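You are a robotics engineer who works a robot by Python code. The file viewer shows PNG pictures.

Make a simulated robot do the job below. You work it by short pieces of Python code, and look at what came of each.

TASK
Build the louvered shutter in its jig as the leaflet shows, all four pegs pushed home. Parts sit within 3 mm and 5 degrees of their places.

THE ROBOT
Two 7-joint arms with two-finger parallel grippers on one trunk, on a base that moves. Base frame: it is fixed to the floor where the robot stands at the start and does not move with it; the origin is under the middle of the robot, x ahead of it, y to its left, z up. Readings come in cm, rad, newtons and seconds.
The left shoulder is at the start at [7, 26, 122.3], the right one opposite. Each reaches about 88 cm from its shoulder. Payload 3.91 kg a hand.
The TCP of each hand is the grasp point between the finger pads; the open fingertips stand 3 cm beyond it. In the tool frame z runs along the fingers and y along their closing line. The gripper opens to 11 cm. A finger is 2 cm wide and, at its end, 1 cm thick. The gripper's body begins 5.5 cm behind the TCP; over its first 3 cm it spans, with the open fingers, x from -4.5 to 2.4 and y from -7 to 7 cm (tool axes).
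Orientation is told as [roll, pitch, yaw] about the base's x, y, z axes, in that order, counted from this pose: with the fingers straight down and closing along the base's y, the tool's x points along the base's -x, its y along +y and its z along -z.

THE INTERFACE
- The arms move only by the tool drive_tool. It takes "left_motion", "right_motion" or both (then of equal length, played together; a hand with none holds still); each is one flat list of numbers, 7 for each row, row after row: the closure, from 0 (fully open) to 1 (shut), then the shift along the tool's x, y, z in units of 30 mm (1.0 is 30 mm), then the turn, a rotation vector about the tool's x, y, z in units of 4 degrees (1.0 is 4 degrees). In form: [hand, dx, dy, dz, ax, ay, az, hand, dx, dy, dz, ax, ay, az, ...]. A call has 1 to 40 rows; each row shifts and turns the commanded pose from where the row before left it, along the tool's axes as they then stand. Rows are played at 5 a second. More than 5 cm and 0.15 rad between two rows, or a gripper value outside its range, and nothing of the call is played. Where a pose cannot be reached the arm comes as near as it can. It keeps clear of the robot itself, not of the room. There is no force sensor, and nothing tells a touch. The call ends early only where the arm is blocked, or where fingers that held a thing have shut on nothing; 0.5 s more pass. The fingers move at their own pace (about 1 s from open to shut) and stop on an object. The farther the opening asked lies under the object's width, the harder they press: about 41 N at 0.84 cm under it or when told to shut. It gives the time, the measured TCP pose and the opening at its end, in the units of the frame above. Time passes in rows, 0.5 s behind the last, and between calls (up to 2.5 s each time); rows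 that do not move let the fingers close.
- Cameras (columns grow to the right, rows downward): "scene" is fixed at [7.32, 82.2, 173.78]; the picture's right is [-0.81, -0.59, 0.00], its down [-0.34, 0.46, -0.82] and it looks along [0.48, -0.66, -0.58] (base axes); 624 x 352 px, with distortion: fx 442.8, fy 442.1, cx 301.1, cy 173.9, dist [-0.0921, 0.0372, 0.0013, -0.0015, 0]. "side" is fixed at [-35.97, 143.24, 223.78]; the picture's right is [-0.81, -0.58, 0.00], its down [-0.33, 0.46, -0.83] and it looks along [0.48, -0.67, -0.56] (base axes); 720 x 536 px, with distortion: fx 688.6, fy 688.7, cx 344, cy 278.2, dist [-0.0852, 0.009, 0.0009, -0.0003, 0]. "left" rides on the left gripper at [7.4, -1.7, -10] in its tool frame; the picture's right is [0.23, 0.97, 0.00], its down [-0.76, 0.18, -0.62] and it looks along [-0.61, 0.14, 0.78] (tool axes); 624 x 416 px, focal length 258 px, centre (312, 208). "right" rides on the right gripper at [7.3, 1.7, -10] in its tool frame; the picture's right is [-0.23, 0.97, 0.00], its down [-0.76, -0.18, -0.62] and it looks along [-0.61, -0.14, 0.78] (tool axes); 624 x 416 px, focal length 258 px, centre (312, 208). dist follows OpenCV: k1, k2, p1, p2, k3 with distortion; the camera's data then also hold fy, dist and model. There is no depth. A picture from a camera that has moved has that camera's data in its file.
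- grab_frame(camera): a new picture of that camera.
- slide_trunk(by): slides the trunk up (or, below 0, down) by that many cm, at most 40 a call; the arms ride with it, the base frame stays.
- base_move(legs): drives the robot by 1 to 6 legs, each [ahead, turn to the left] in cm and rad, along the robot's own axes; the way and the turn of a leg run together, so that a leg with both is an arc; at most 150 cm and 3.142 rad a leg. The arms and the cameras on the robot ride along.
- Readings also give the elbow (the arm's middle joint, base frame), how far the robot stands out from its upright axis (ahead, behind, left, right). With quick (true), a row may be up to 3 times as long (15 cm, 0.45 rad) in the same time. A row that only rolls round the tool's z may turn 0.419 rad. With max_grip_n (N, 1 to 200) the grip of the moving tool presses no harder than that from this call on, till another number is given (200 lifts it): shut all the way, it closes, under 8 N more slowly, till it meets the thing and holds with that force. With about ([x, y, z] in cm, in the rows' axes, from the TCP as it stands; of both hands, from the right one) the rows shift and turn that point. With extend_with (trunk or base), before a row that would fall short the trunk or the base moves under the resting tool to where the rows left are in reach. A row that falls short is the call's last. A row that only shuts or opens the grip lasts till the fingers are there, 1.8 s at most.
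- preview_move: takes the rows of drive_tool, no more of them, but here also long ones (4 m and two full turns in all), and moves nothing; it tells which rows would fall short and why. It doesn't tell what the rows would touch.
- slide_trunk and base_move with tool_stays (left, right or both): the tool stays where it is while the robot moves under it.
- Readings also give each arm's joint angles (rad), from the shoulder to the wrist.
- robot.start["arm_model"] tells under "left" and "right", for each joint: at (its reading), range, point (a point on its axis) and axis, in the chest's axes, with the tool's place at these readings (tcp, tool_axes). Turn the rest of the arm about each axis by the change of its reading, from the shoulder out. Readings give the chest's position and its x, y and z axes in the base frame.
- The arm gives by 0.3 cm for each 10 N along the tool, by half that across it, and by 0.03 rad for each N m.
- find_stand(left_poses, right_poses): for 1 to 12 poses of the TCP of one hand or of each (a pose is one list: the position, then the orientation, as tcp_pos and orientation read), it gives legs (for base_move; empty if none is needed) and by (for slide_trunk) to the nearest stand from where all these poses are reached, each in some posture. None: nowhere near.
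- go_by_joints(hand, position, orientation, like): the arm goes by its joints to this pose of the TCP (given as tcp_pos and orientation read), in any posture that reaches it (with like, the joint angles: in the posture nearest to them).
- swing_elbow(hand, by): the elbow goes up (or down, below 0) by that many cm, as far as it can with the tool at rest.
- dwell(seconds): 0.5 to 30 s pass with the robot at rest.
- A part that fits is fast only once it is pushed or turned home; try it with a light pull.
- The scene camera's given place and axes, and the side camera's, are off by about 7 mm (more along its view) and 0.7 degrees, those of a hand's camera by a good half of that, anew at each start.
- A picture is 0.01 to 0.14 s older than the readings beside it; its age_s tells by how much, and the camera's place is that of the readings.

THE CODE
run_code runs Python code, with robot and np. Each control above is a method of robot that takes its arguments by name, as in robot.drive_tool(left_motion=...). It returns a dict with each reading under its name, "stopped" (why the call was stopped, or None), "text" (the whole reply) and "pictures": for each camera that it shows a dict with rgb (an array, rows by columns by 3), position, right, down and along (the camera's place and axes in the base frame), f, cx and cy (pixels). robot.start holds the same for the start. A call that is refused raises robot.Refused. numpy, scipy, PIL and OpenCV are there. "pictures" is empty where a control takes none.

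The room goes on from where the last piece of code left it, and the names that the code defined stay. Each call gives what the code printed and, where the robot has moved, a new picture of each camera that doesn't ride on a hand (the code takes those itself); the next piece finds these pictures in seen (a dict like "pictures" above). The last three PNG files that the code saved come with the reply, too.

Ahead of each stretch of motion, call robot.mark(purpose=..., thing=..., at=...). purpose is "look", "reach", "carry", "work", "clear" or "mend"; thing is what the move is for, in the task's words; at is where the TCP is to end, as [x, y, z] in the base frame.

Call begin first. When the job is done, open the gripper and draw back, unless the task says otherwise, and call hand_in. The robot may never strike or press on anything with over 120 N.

Request:
begin()

```text
The code runs in /workdir/runs/start0.
time: 0.0
left_tcp_pos: [44.04, 12.1, 116.93]
left_orientation: [0.001, 0.001, 0.002]
left_gripper_width: 11.0
left_joint angles: [2.424, 0.281, -2.035, 1.997, -1.044, 0.663, -3.011]
left_elbow: [32.19, 33.88, 149.49]
right_tcp_pos: [35.05, -16.42, 118.65]
right_orientation: [0.002, -0.003, -0.002]
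right_gripper_width: 11.01
right_joint angles: [2.292, 0.501, -1.545, 2.339, -1.356, 0.707, -2.784]
right_elbow: [32.73, -41.25, 145.26]
trunk travel left (down, up): [-73.3, 20.7]
robot x, y, heading: [-0.17, -0.24, 0.002]
stands out: [48.8, 28.4, 40.8, 47.7]
chest position: [-0.04, -0.06, 122.34]
chest axes: [[1.0, 0.0, -0.0002], [0.0, 1.0, 0.0], [0.0002, 0.0, 1.0]]
at 0 s; pictures: scene, side
```

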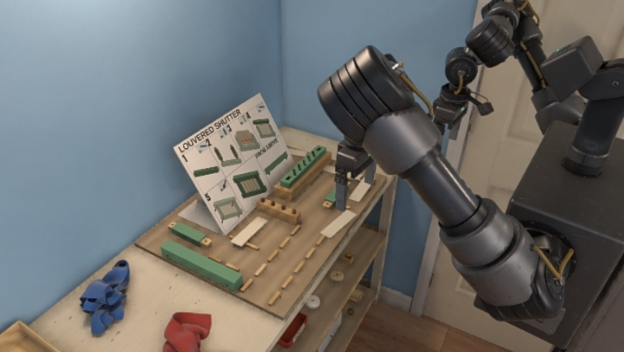

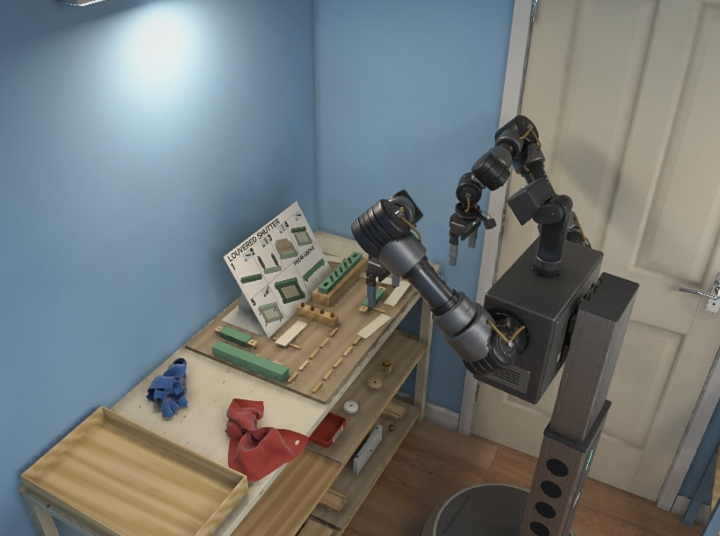

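```python
import cv2, os
from PIL import Image
print(robot.start.keys())
print(robot.start['arm_model'])
P={}
for c in ['scene','side','left','right']:
    r=robot.grab_frame(camera=c)
    P[c]=r['pictures'][c]
    print(c,{k:v for k,v in P[c].items() if k!='rgb'})
def save(name,img,crop=None,s=1):
    a=np.asarray(img)
    if crop: a=a[crop[1]:crop[3],crop[0]:crop[2]]
    if s!=1: a=cv2.resize(a,None,fx=s,fy=s,interpolation=cv2.INTER_CUBIC)
    Image.fromarray(a).save(name)
save('a.png',P['scene']['rgb'],(130,80,400,330),5)
save('b.png',P['left']['rgb'],None,2)
save('c.png',P['right']['rgb'],None,2)
```

```text
dict_keys(['stopped', 'text', 'time', 'left_tcp_pos', 'left_orientation', 'left_gripper_width', 'left_joint angles', 'left_elbow', 'right_tcp_pos', 'right_orientation', 'right_gripper_width', 'right_joint angles', 'right_elbow', 'trunk travel left (down, up)', 'robot x, y, heading', 'stands out', 'chest position', 'chest axes', 'pictures', 'arm_model'])
{'left': {'at': [2.42461, 0.28117, -2.03418, 1.99701, -1.04353, 0.6627, -3.00999], 'range': [[-1.15192, 2.96706], [-0.40143, 2.56563], [-2.56563, 2.56563], [0.03491, 2.51327], [-1.46608, 1.46608], [-2.00713, 2.00713], [-3.00197, 3.00197]], 'point': [[6.98, 18.78, 0.01], [6.98, 26.02, 0.01], [14.15, 29.17, 8.23], [32.42, 33.85, 27.08], [39.35, 12.71, 19.79], [44.08, 12.09, 13.68], [44.08, 12.09, 8.18]], 'axis': [[0.0, -1.0, 0.0], [-0.7539, 0.0, 0.657], [-0.6312, -0.2774, -0.7243], [0.5929, 0.4295, -0.6812], [-0.7815, 0.1027, -0.6154], [0.1304, 0.9915, 0.0], [-0.0002, 0.0001, 1.0]], 'slides': [False, False, False, False, False, False, False], 'tcp': [44.08, 12.09, -5.32], 'tool_axes': [[-1.0, -0.0009, -0.0002], [-0.0009, 1.0, -0.0001], [0.0002, -0.0001, -1.0]]}, 'right': {'at': [2.29214, 0.50021, -1.54374, 2.33909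, -1.35664, 0.70703, -2.78328], 'range': [[-1.15192, 2.96706], [-0.40143, 2.56563], [-2.56563, 2.56563], [0.03491, 2.51327], [-1.46608, 1.46608], [-2.00713, 2.00713], [-3.00197, 3.00197]], 'point': [[6.98, -18.77, 0.01], [6.98, -26.01, 0.01], [14.46, -31.45, 6.59], [32.97, -41.44, 22.99], [30.26, -18.24, 21.28], [34.99, -16.48, 15.39], [35.0, -16.47, 9.89]], 'axis': [[0.0, -1.0, 0.0], [0.6605, 0.0, -0.7508], [0.6589, -0.4796, 0.5796], [-0.67, -0.0237, 0.742], [0.7115, 0.2647, 0.6509], [-0.3493, 0.937, 0.0009], [0.0014, 0.0014, -1.0]], 'slides': [False, False, False, False, False, False, False], 'tcp': [35.02, -16.45, -3.61], 'tool_axes': [[-1.0, 0.0015, -0.0014], [0.0015, 1.0, 0.0014], [0.0014, 0.0014, -1.0]]}}
scene {'position': array([  7.32,  82.2 , 173.78]), 'right': array([-0.8075, -0.5899,  0.    ]), 'down': array([-0.3396,  0.4648, -0.8177]), 'along': array([ 0.4823, -0.6603, -0.5756]), 'f': 442.8, 'cx': 301.1, 'cy': 173.9, 'fy': 442.1, 'dist': array([-0.0921,  0.0372,  0.0013, -0.0015,  0.    ]), 'model': 'radial', 'age_s': 0.125}
side {'position': array([-35.97, 143.24, 223.78]), 'right': array([-0.813 , -0.5822,  0.    ]), 'down': array([-0.3283,  0.4585, -0.8258]), 'along': array([ 0.4808, -0.6714, -0.5639]), 'f': 688.6, 'cx': 344.0, 'cy': 278.2, 'fy': 688.7, 'dist': array([-0.0852,  0.009 ,  0.0009, -0.0003,  0.    ]), 'model': 'radial', 'age_s': 0.101}
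left {'position': array([ 36.88,  10.28, 126.9 ]), 'right': array([-0.2281,  0.9736, -0.0014]), 'down': array([0.7607, 0.1792, 0.6239]), 'along': array([ 0.6077,  0.1413, -0.7814]), 'f': 257.5, 'cx': 312.0, 'cy': 208.0, 'age_s': 0.113}
right {'position': array([ 27.68, -14.73, 128.72]), 'right': array([0.2286, 0.9735, 0.0016]), 'down': array([ 0.7611, -0.1798,  0.6233]), 'along': array([ 0.607 , -0.1412, -0.782 ]), 'f': 257.5, 'cx': 312.0, 'cy': 208.0, 'age_s': 0.106}
at 0 s; pictures: a.png, b.png, c.png
```

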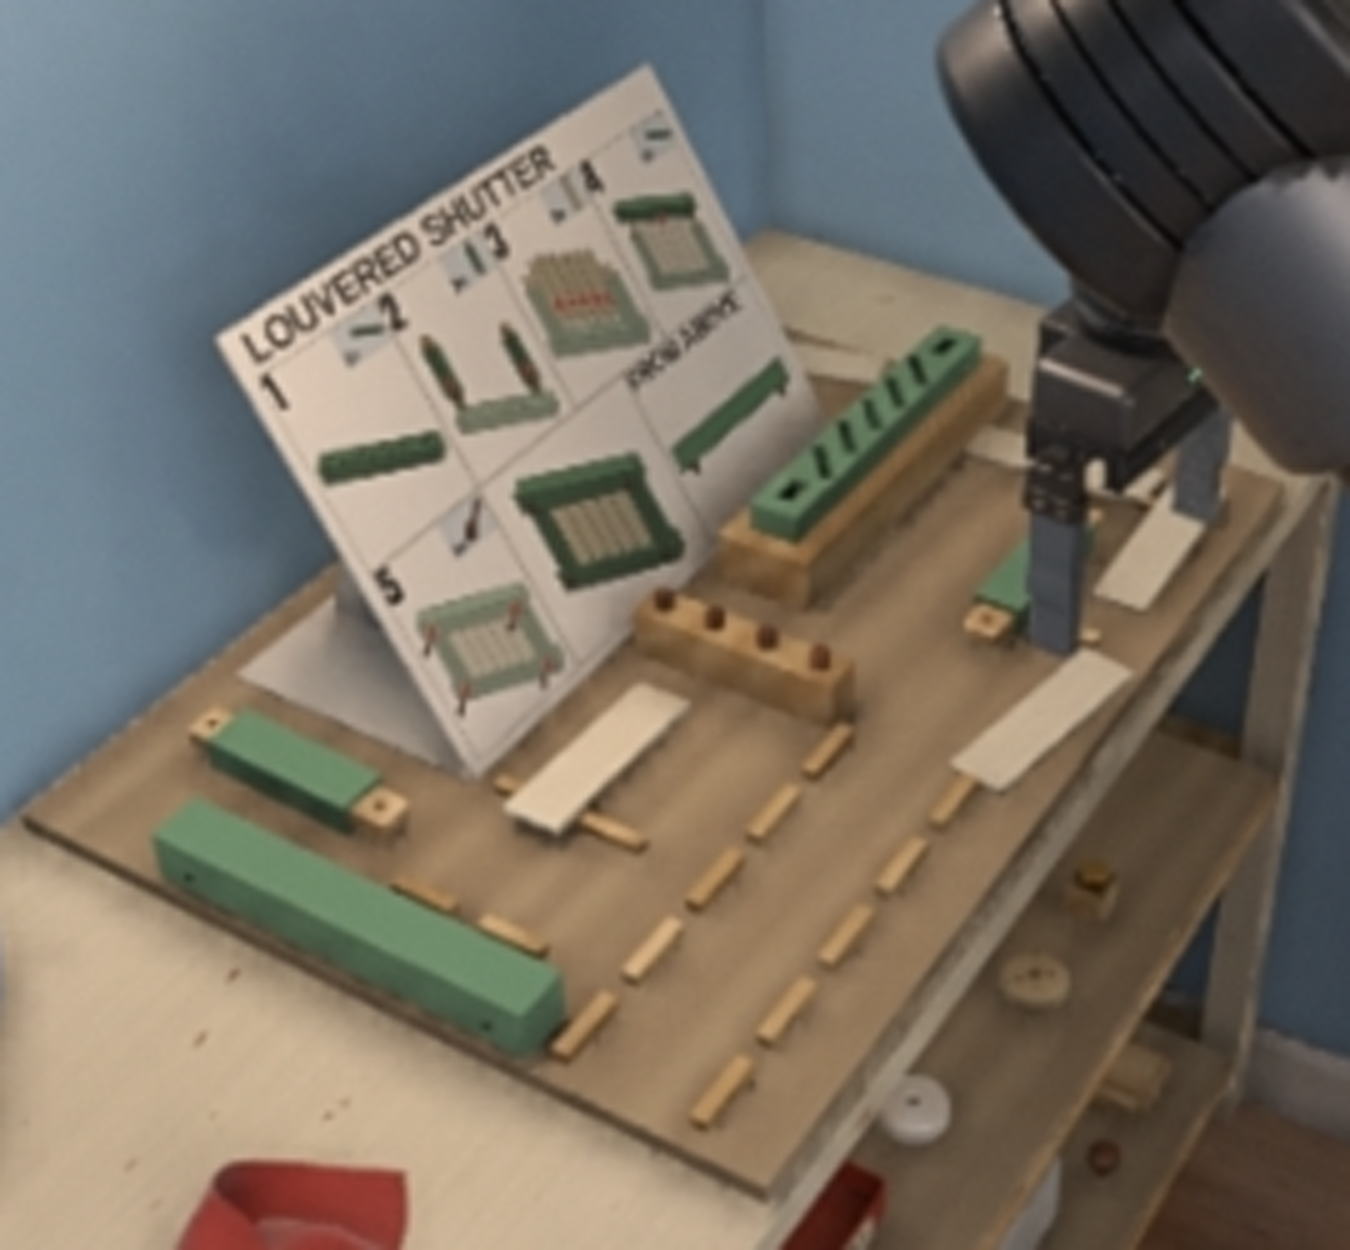

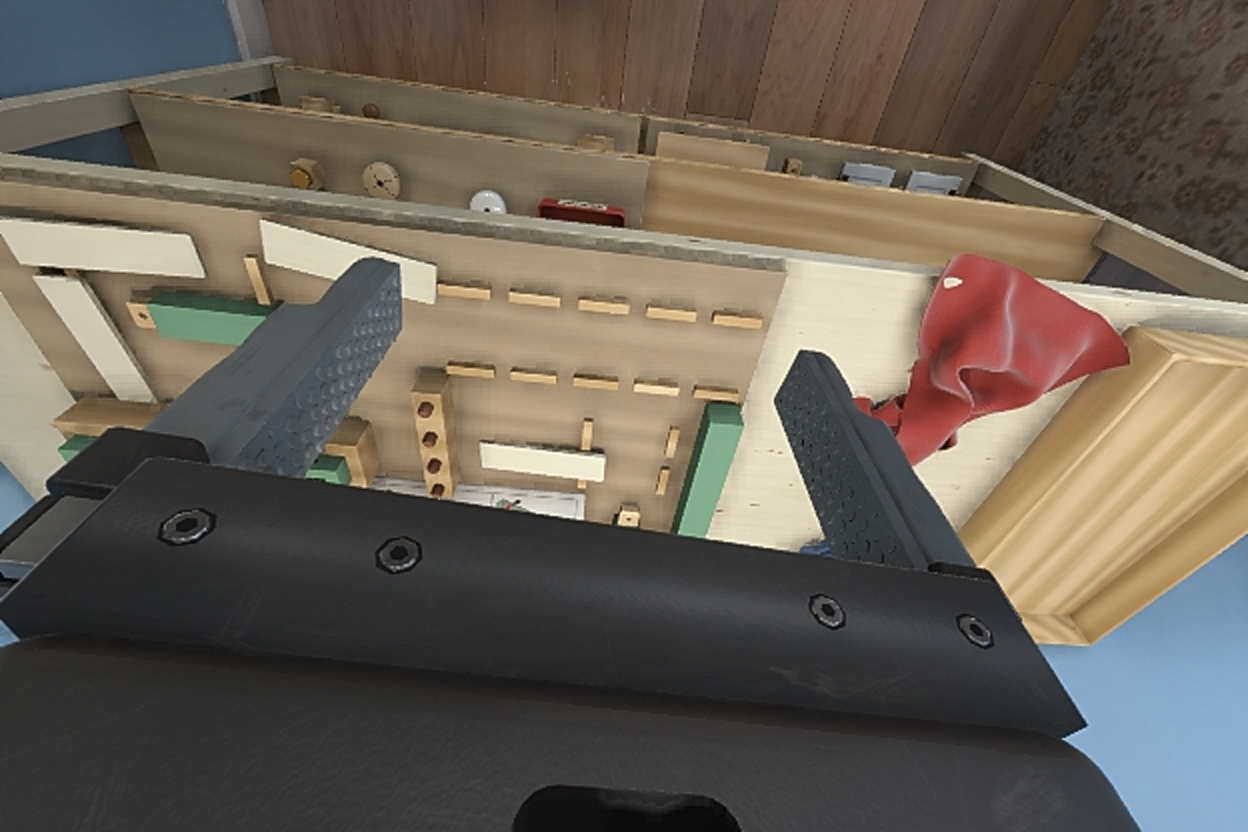

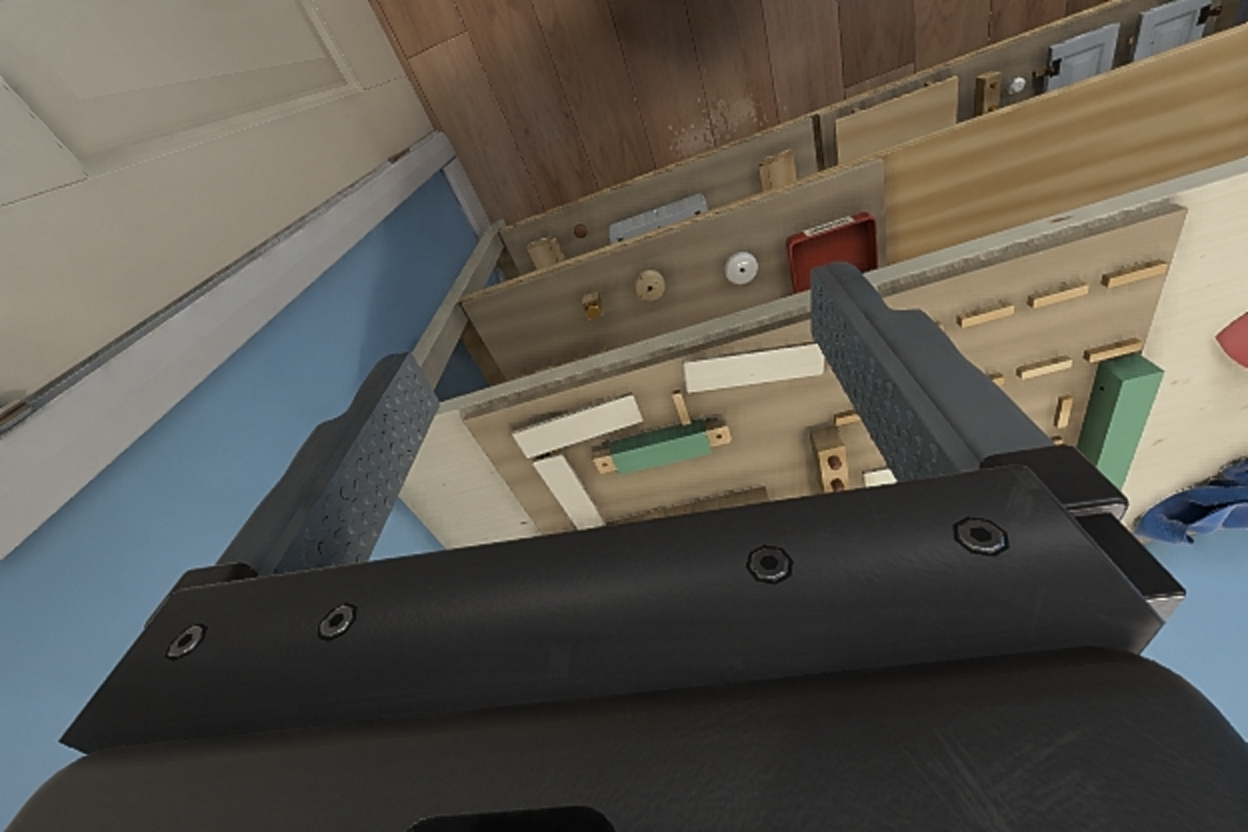

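```python
save('a.png',P['side']['rgb'],(180,190,440,410),5)
def warp(img,pts,W,H):
    M=cv2.getPerspectiveTransform(np.float32(pts),np.float32([[0,0],[W,0],[W,H],[0,H]]))
    return cv2.warpPerspective(img,M,(W,H),flags=cv2.INTER_LANCZOS4)
pts=(np.array([[215,335],[648,62],[870,490],[472,775]])-2)/5+[130,80]
save('b.png',warp(P['scene']['rgb'],pts,1200,900))
r=robot.grab_frame(camera='scene')
print(np.abs(r['pictures']['scene']['rgb'].astype(int)-P['scene']['rgb']).mean())
```

```text
0.7992348363442113
at 0 s; pictures: a.png, b.png
```

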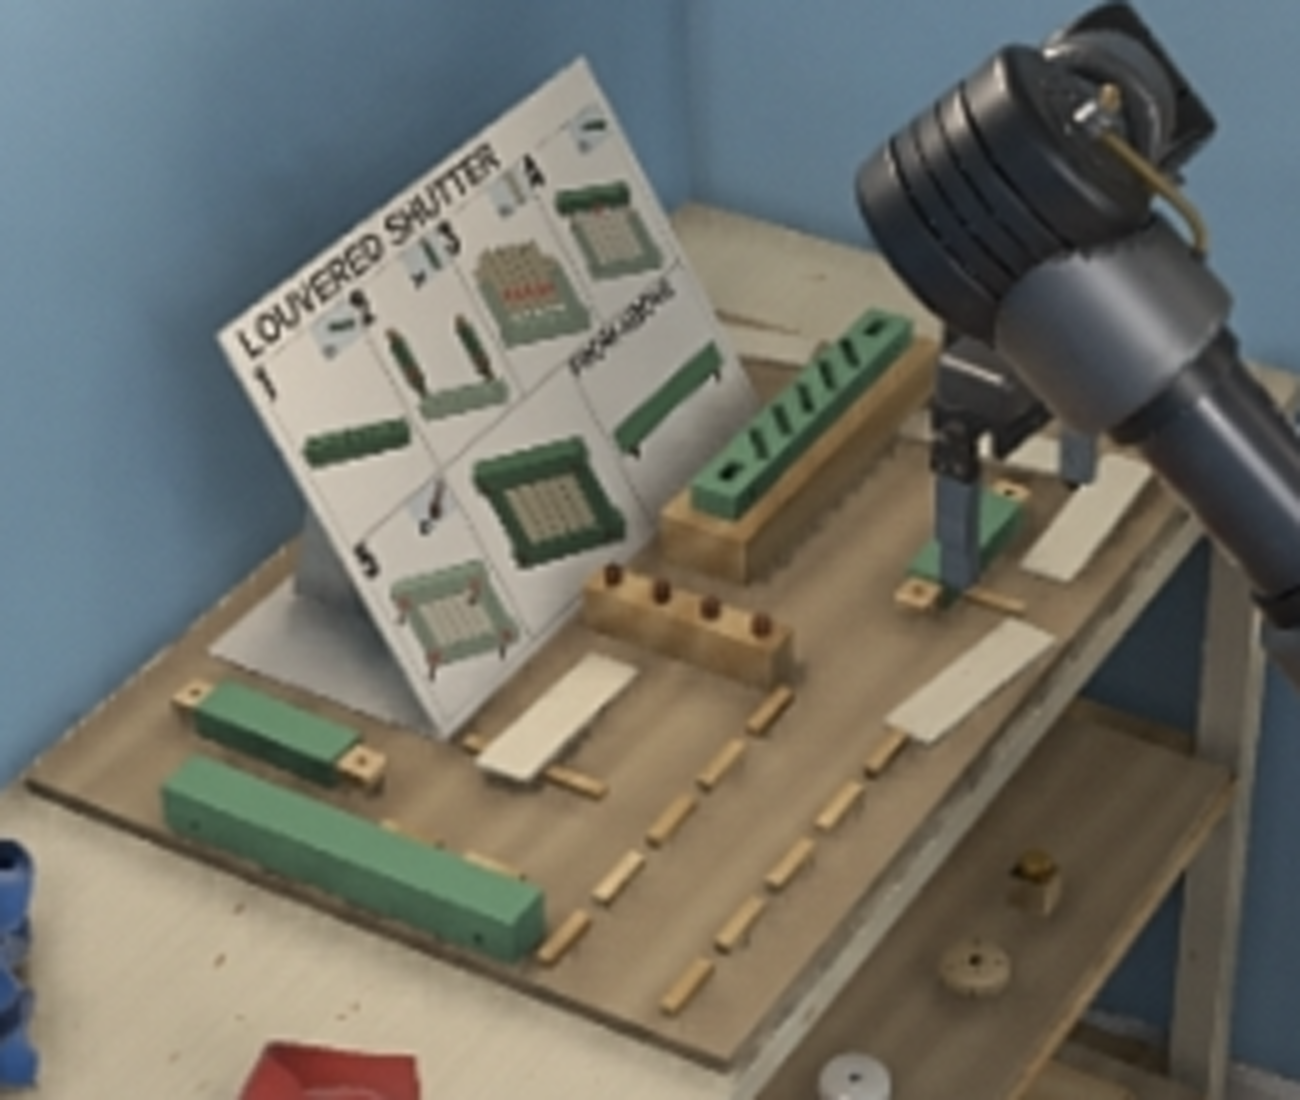

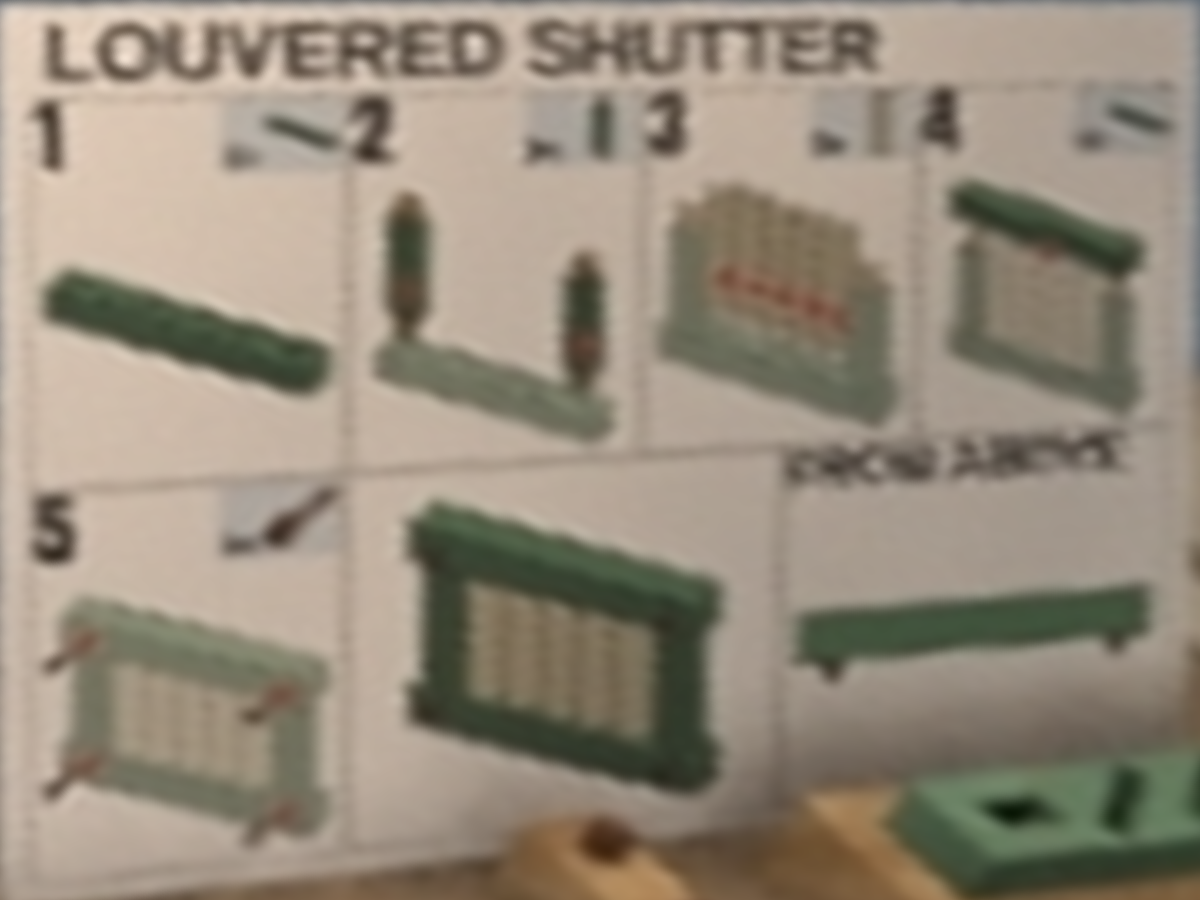

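```python
from scipy.spatial.transform import Rotation as Rot
from scipy.optimize import least_squares
np.set_printoptions(precision=2,suppress=True,linewidth=160)
def camR(p): return np.array([p['right'],p['down'],p['along']]).T
def Kmat(p): return np.array([[p['f'],0,p['cx']],[0,p.get('fy',p['f']),p['cy']],[0,0,1.]])
def ray(p,uv):
    d=p.get('dist',np.zeros(5))
    n=cv2.undistortPoints(np.float64([[uv]]),Kmat(p),np.float64(d))[0,0]
    v=camR(p)@np.array([n[0],n[1],1]); return np.array(p['position'],float),v/np.linalg.norm(v)
def proj(p,X):
    X=np.atleast_2d(np.array(X,float)); c=(X-p['position'])@camR(p)
    d=p.get('dist',np.zeros(5))
    x=c[:,0]/c[:,2]; y=c[:,1]/c[:,2]; r2=x*x+y*y
    k=1+d[0]*r2+d[1]*r2*r2
    xd=x*k+2*d[2]*x*y+d[3]*(r2+2*x*x); yd=y*k+d[2]*(r2+2*y*y)+2*d[3]*x*y
    return np.stack([p['f']*xd+p['cx'],p.get('fy',p['f'])*yd+p['cy']],1)
def onz(p,uv,z):
    o,v=ray(p,uv); return o+v*(z-o[2])/v[2]
def tri(obs):
    A=np.zeros((3,3));b=np.zeros(3)
    rs=[ray(p,uv) for p,uv in obs]
    for o,v in rs:
        M=np.eye(3)-np.outer(v,v);A+=M;b+=M@o
    X=np.linalg.solve(A,b)
    return X,np.array([np.linalg.norm(np.cross(X-o,v)) for o,v in rs])
sc=lambda u,v:(P['scene'],((u+.5)/5-.5+130,(v+.5)/5-.5+80))
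sd=lambda u,v:(P['side'],((u+.5)/5-.5+180,(v+.5)/5-.5+190))
lf=lambda u,v:(P['left'],((u+.5)/2-.5,(v+.5)/2-.5))
rt=lambda u,v:(P['right'],((u+.5)/2-.5,(v+.5)/2-.5))
print('board corner FL',tri([sc(765,1190),sd(727,1060),lf(786,270),rt(1187,208)]))
print('peg1',tri([sc(821,652),sd(762,620),lf(425,410),rt(836,463)]))
print('stile R hole',tri([sc(988,620),sd(917,594),rt(719,436)]))
print('stile R hole2',tri([sd(1011,490),lf(140,315),rt(604,465)]))
print('stile L hole',tri([sc(381,804),sd(361,761),lf(628,518)]))
print('slat corner',tri([sc(556,832),sd(528,782),lf(605,453)]))
print('rail corner',tri([sc(527,1008),sd(513,920),lf(742,422),rt(1163,372)]))
save('a.png',P['left']['rgb'][::-1,::-1],(220,130,624,330),3.5)
save('b.png',P['right']['rgb'][::-1,::-1],(20,130,420,330),3.5)
```

```text
board corner FL (array([51.94, 29.38, 82.18]), array([0.62, 0.37, 0.61, 0.58]))
peg1 (array([71.57, -1.12, 86.87]), array([0.77, 0.55, 0.66, 0.46]))
stile R hole (array([ 67.22, -12.82,  83.7 ]), array([0.93, 0.53, 0.54]))
stile R hole2 (array([ 68.91, -27.11,  84.04]), array([0.7 , 0.9 , 0.25]))
stile L hole (array([86.36, 22.35, 83.39]), array([0.59, 0.33, 0.31]))
slat corner (array([76.88, 17.32, 82.68]), array([0.47, 0.32, 0.16]))
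rail corner (array([66.96, 30.18, 85.94]), array([0.55, 0.41, 0.55, 0.64]))
at 0 s; pictures: a.png, b.png
```

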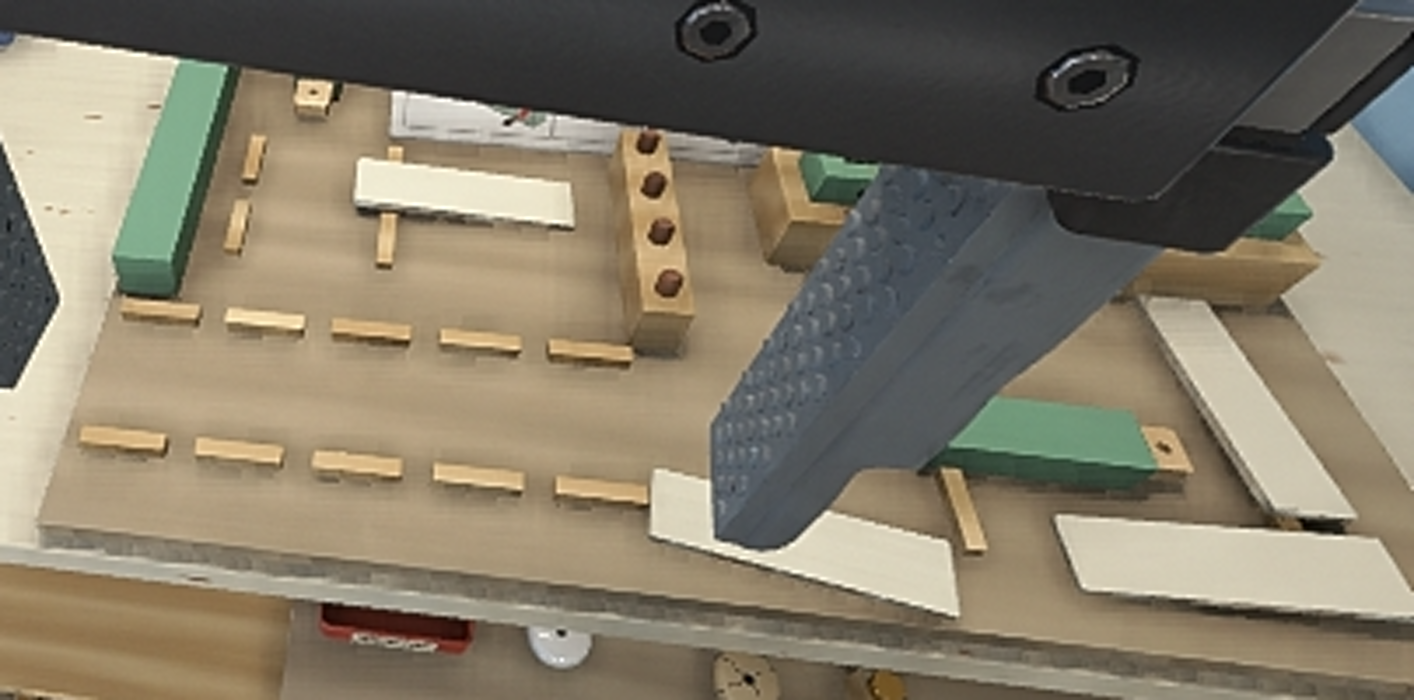

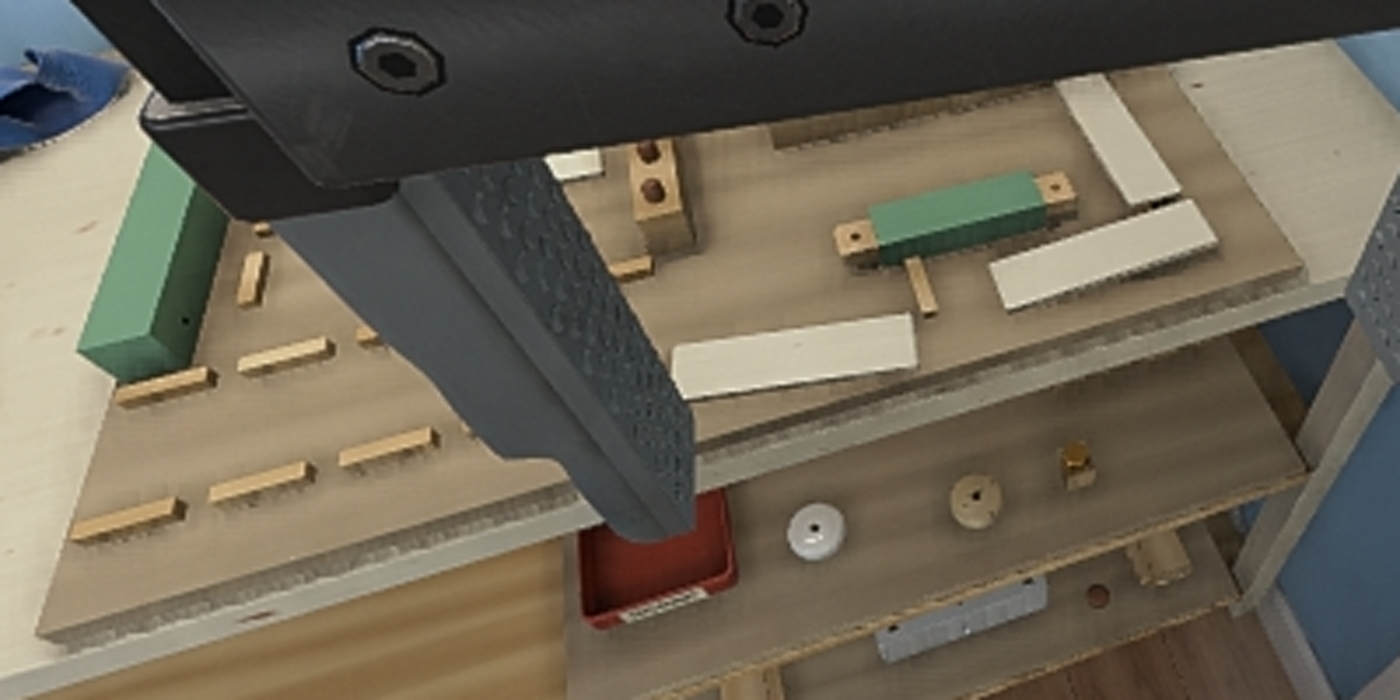

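```python
def ortho(p,z,x0,x1,y0,y1,s=15,grid=5,img=None):
    xs=np.arange(x1,x0,-1/s); ys=np.arange(y1,y0,-1/s)
    X,Y=np.meshgrid(xs,ys,indexing='ij')
    uv=proj(p,np.stack([X.ravel(),Y.ravel(),np.full(X.size,z)],1)).astype(np.float32)
    im=cv2.remap(p['rgb'] if img is None else img,uv[:,0].reshape(X.shape),uv[:,1].reshape(X.shape),cv2.INTER_CUBIC)
    if grid:
        ov=im.copy()
        for x in np.arange(np.ceil(x0/grid)*grid,x1,grid):
            r=int(round((x1-x)*s)); cv2.line(ov,(0,r),(im.shape[1],r),(0,0,255),1); cv2.putText(im,'%g'%x,(2,r-2),0,.45,(255,0,0),1);cv2.putText(ov,'%g'%x,(2,r-2),0,.45,(255,0,0),1)
        for y in np.arange(np.ceil(y0/grid)*grid,y1,grid):
            c=int(round((y1-y)*s)); cv2.line(ov,(c,0),(c,im.shape[0]),(0,0,255),1); cv2.putText(im,'%g'%y,(c+2,12),0,.45,(255,0,0),1);cv2.putText(ov,'%g'%y,(c+2,12),0,.45,(255,0,0),1)
        im=cv2.addWeighted(im,.75,ov,.25,0)
    return im
save('a.png',ortho(P['scene'],82.3,45,115,-50,40))
save('b.png',ortho(P['side'],82.3,45,115,-50,40))
save('c.png',ortho(P['left'],82.3,45,115,-50,40))
```

```text
at 0 s; pictures: a.png, b.png, c.png
```

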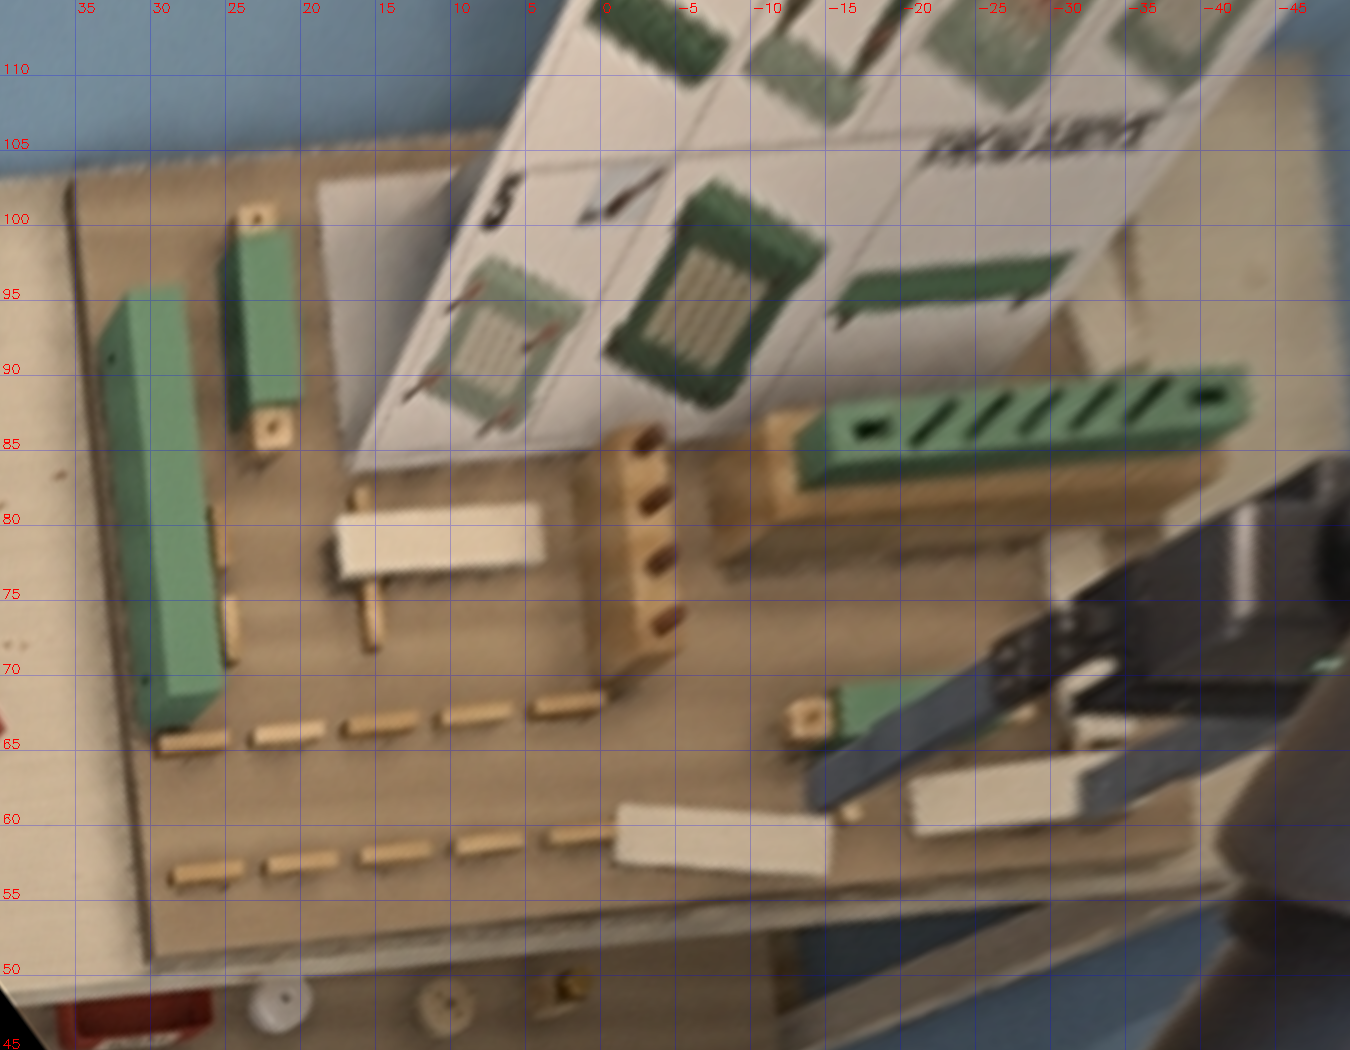

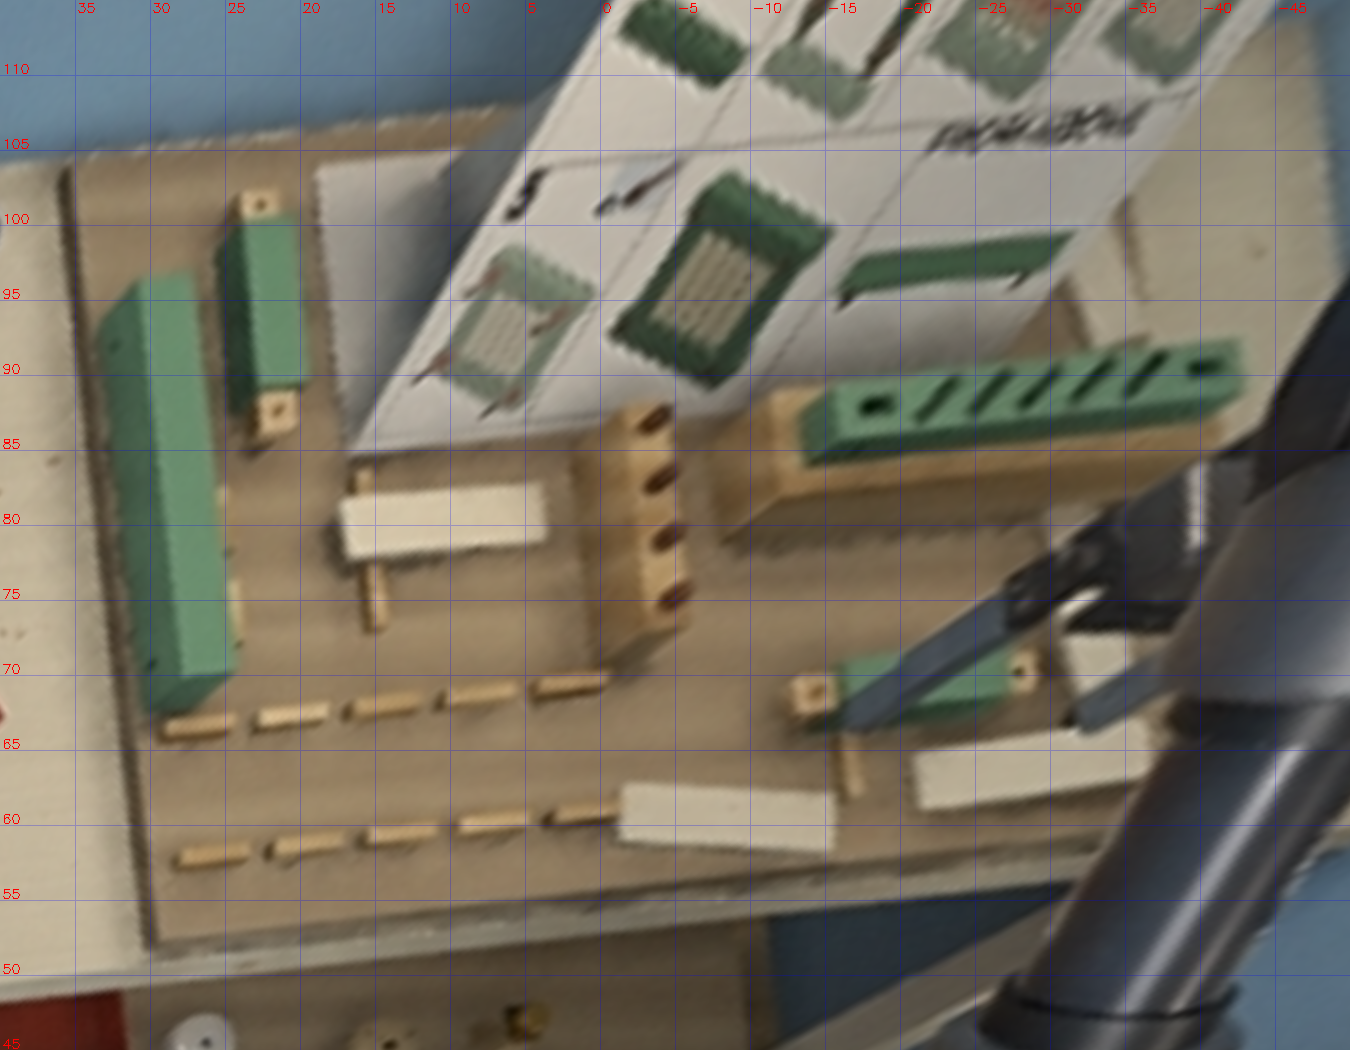

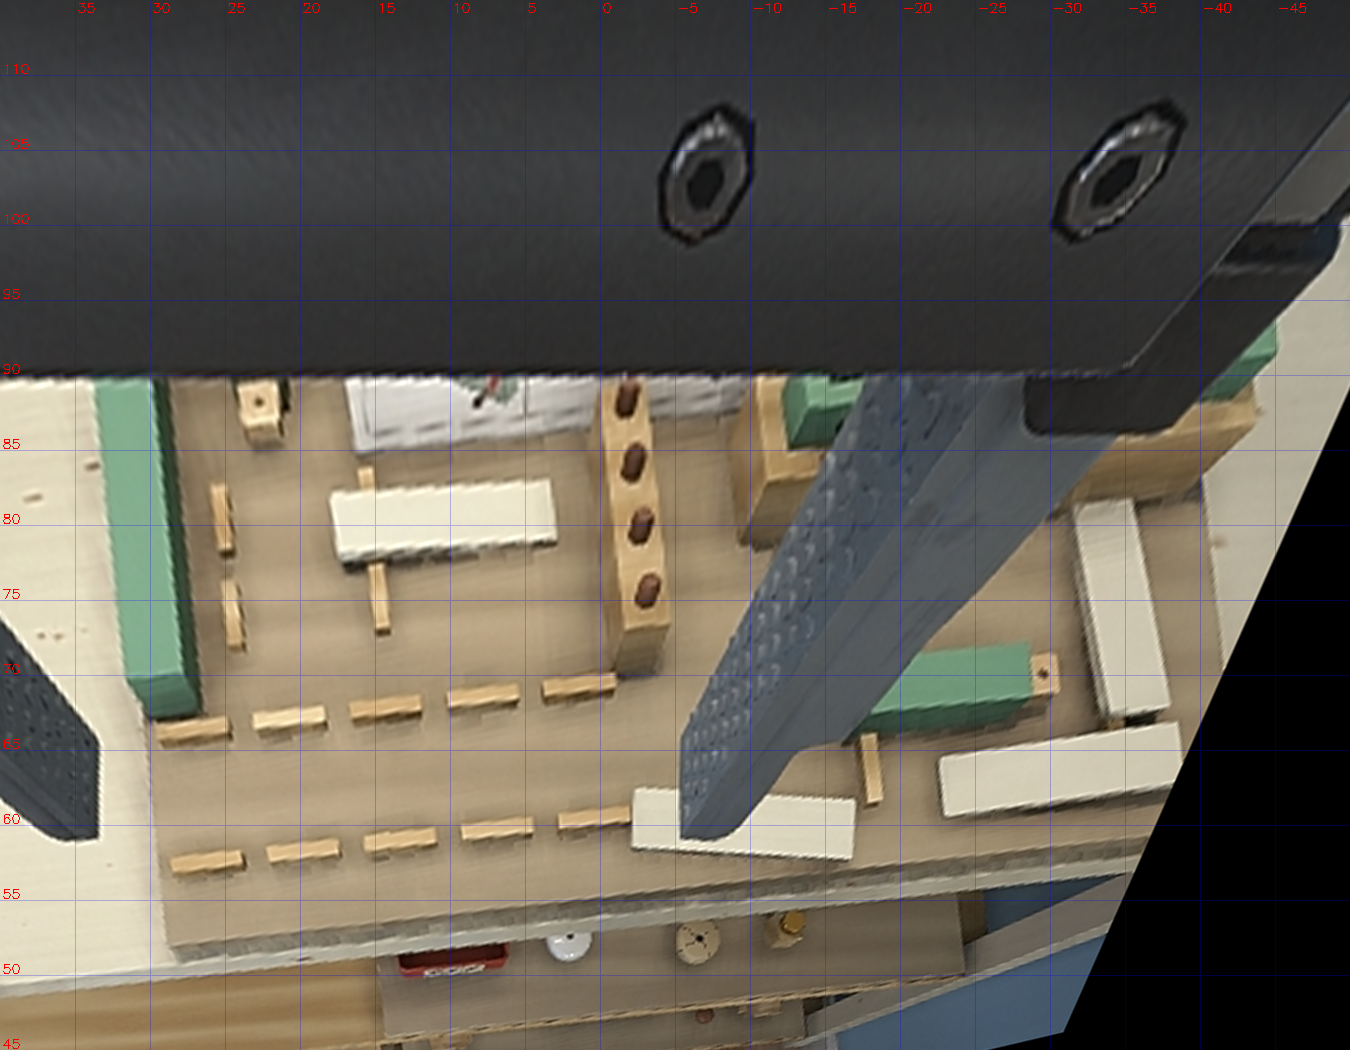

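```python
save('a.png',P['side']['rgb'],(300,250,720,536),3)
save('b.png',P['scene']['rgb'],(260,110,350,180),12)
save('c.png',P['side']['rgb'],(295,220,385,290),12)
for uv in [(430,421),(460,433),(535,458)]: print(onz(P['side'],uv,0))
for uv in [(380,301),(410,314),(500,350)]: print(onz(P['scene'],uv,0))
print(onz(P['right'],(186,1),0),onz(P['right'],(220,65),0),onz(P['right'],(246,110),0))
print(onz(P['scene'],(284,126),81.5),onz(P['side'],(317,231),81.5))
print(robot.find_stand(left_poses=[[93,22,90,0,0,3.14]],right_poses=[[82,-25,105,0,0,3.14]]))
```

```text
[ 58.42 -54.11   0.  ]
[ 44.13 -55.43   0.  ]
[ 11.46 -61.01   0.  ]
[ 58.25 -52.83   0.  ]
[ 42.89 -54.27   0.  ]
[  1.31 -59.57   0.  ]
[ 15.98 -62.16   0.  ] [ 39.39 -59.11   0.  ] [ 60.34 -55.42   0.  ]
[111.63 -48.19  81.5 ] [114.15 -47.49  81.5 ]
{'stopped': None, 'text': 'legs: [[22.5, 0.0], [0.0, -0.262]]\nby: 0.0', 'legs': [[22.5, 0.0], [0.0, -0.262]], 'by': 0.0, 'pictures': {}}
at 0 s; pictures: scene, side, a.png, b.png, c.png
```

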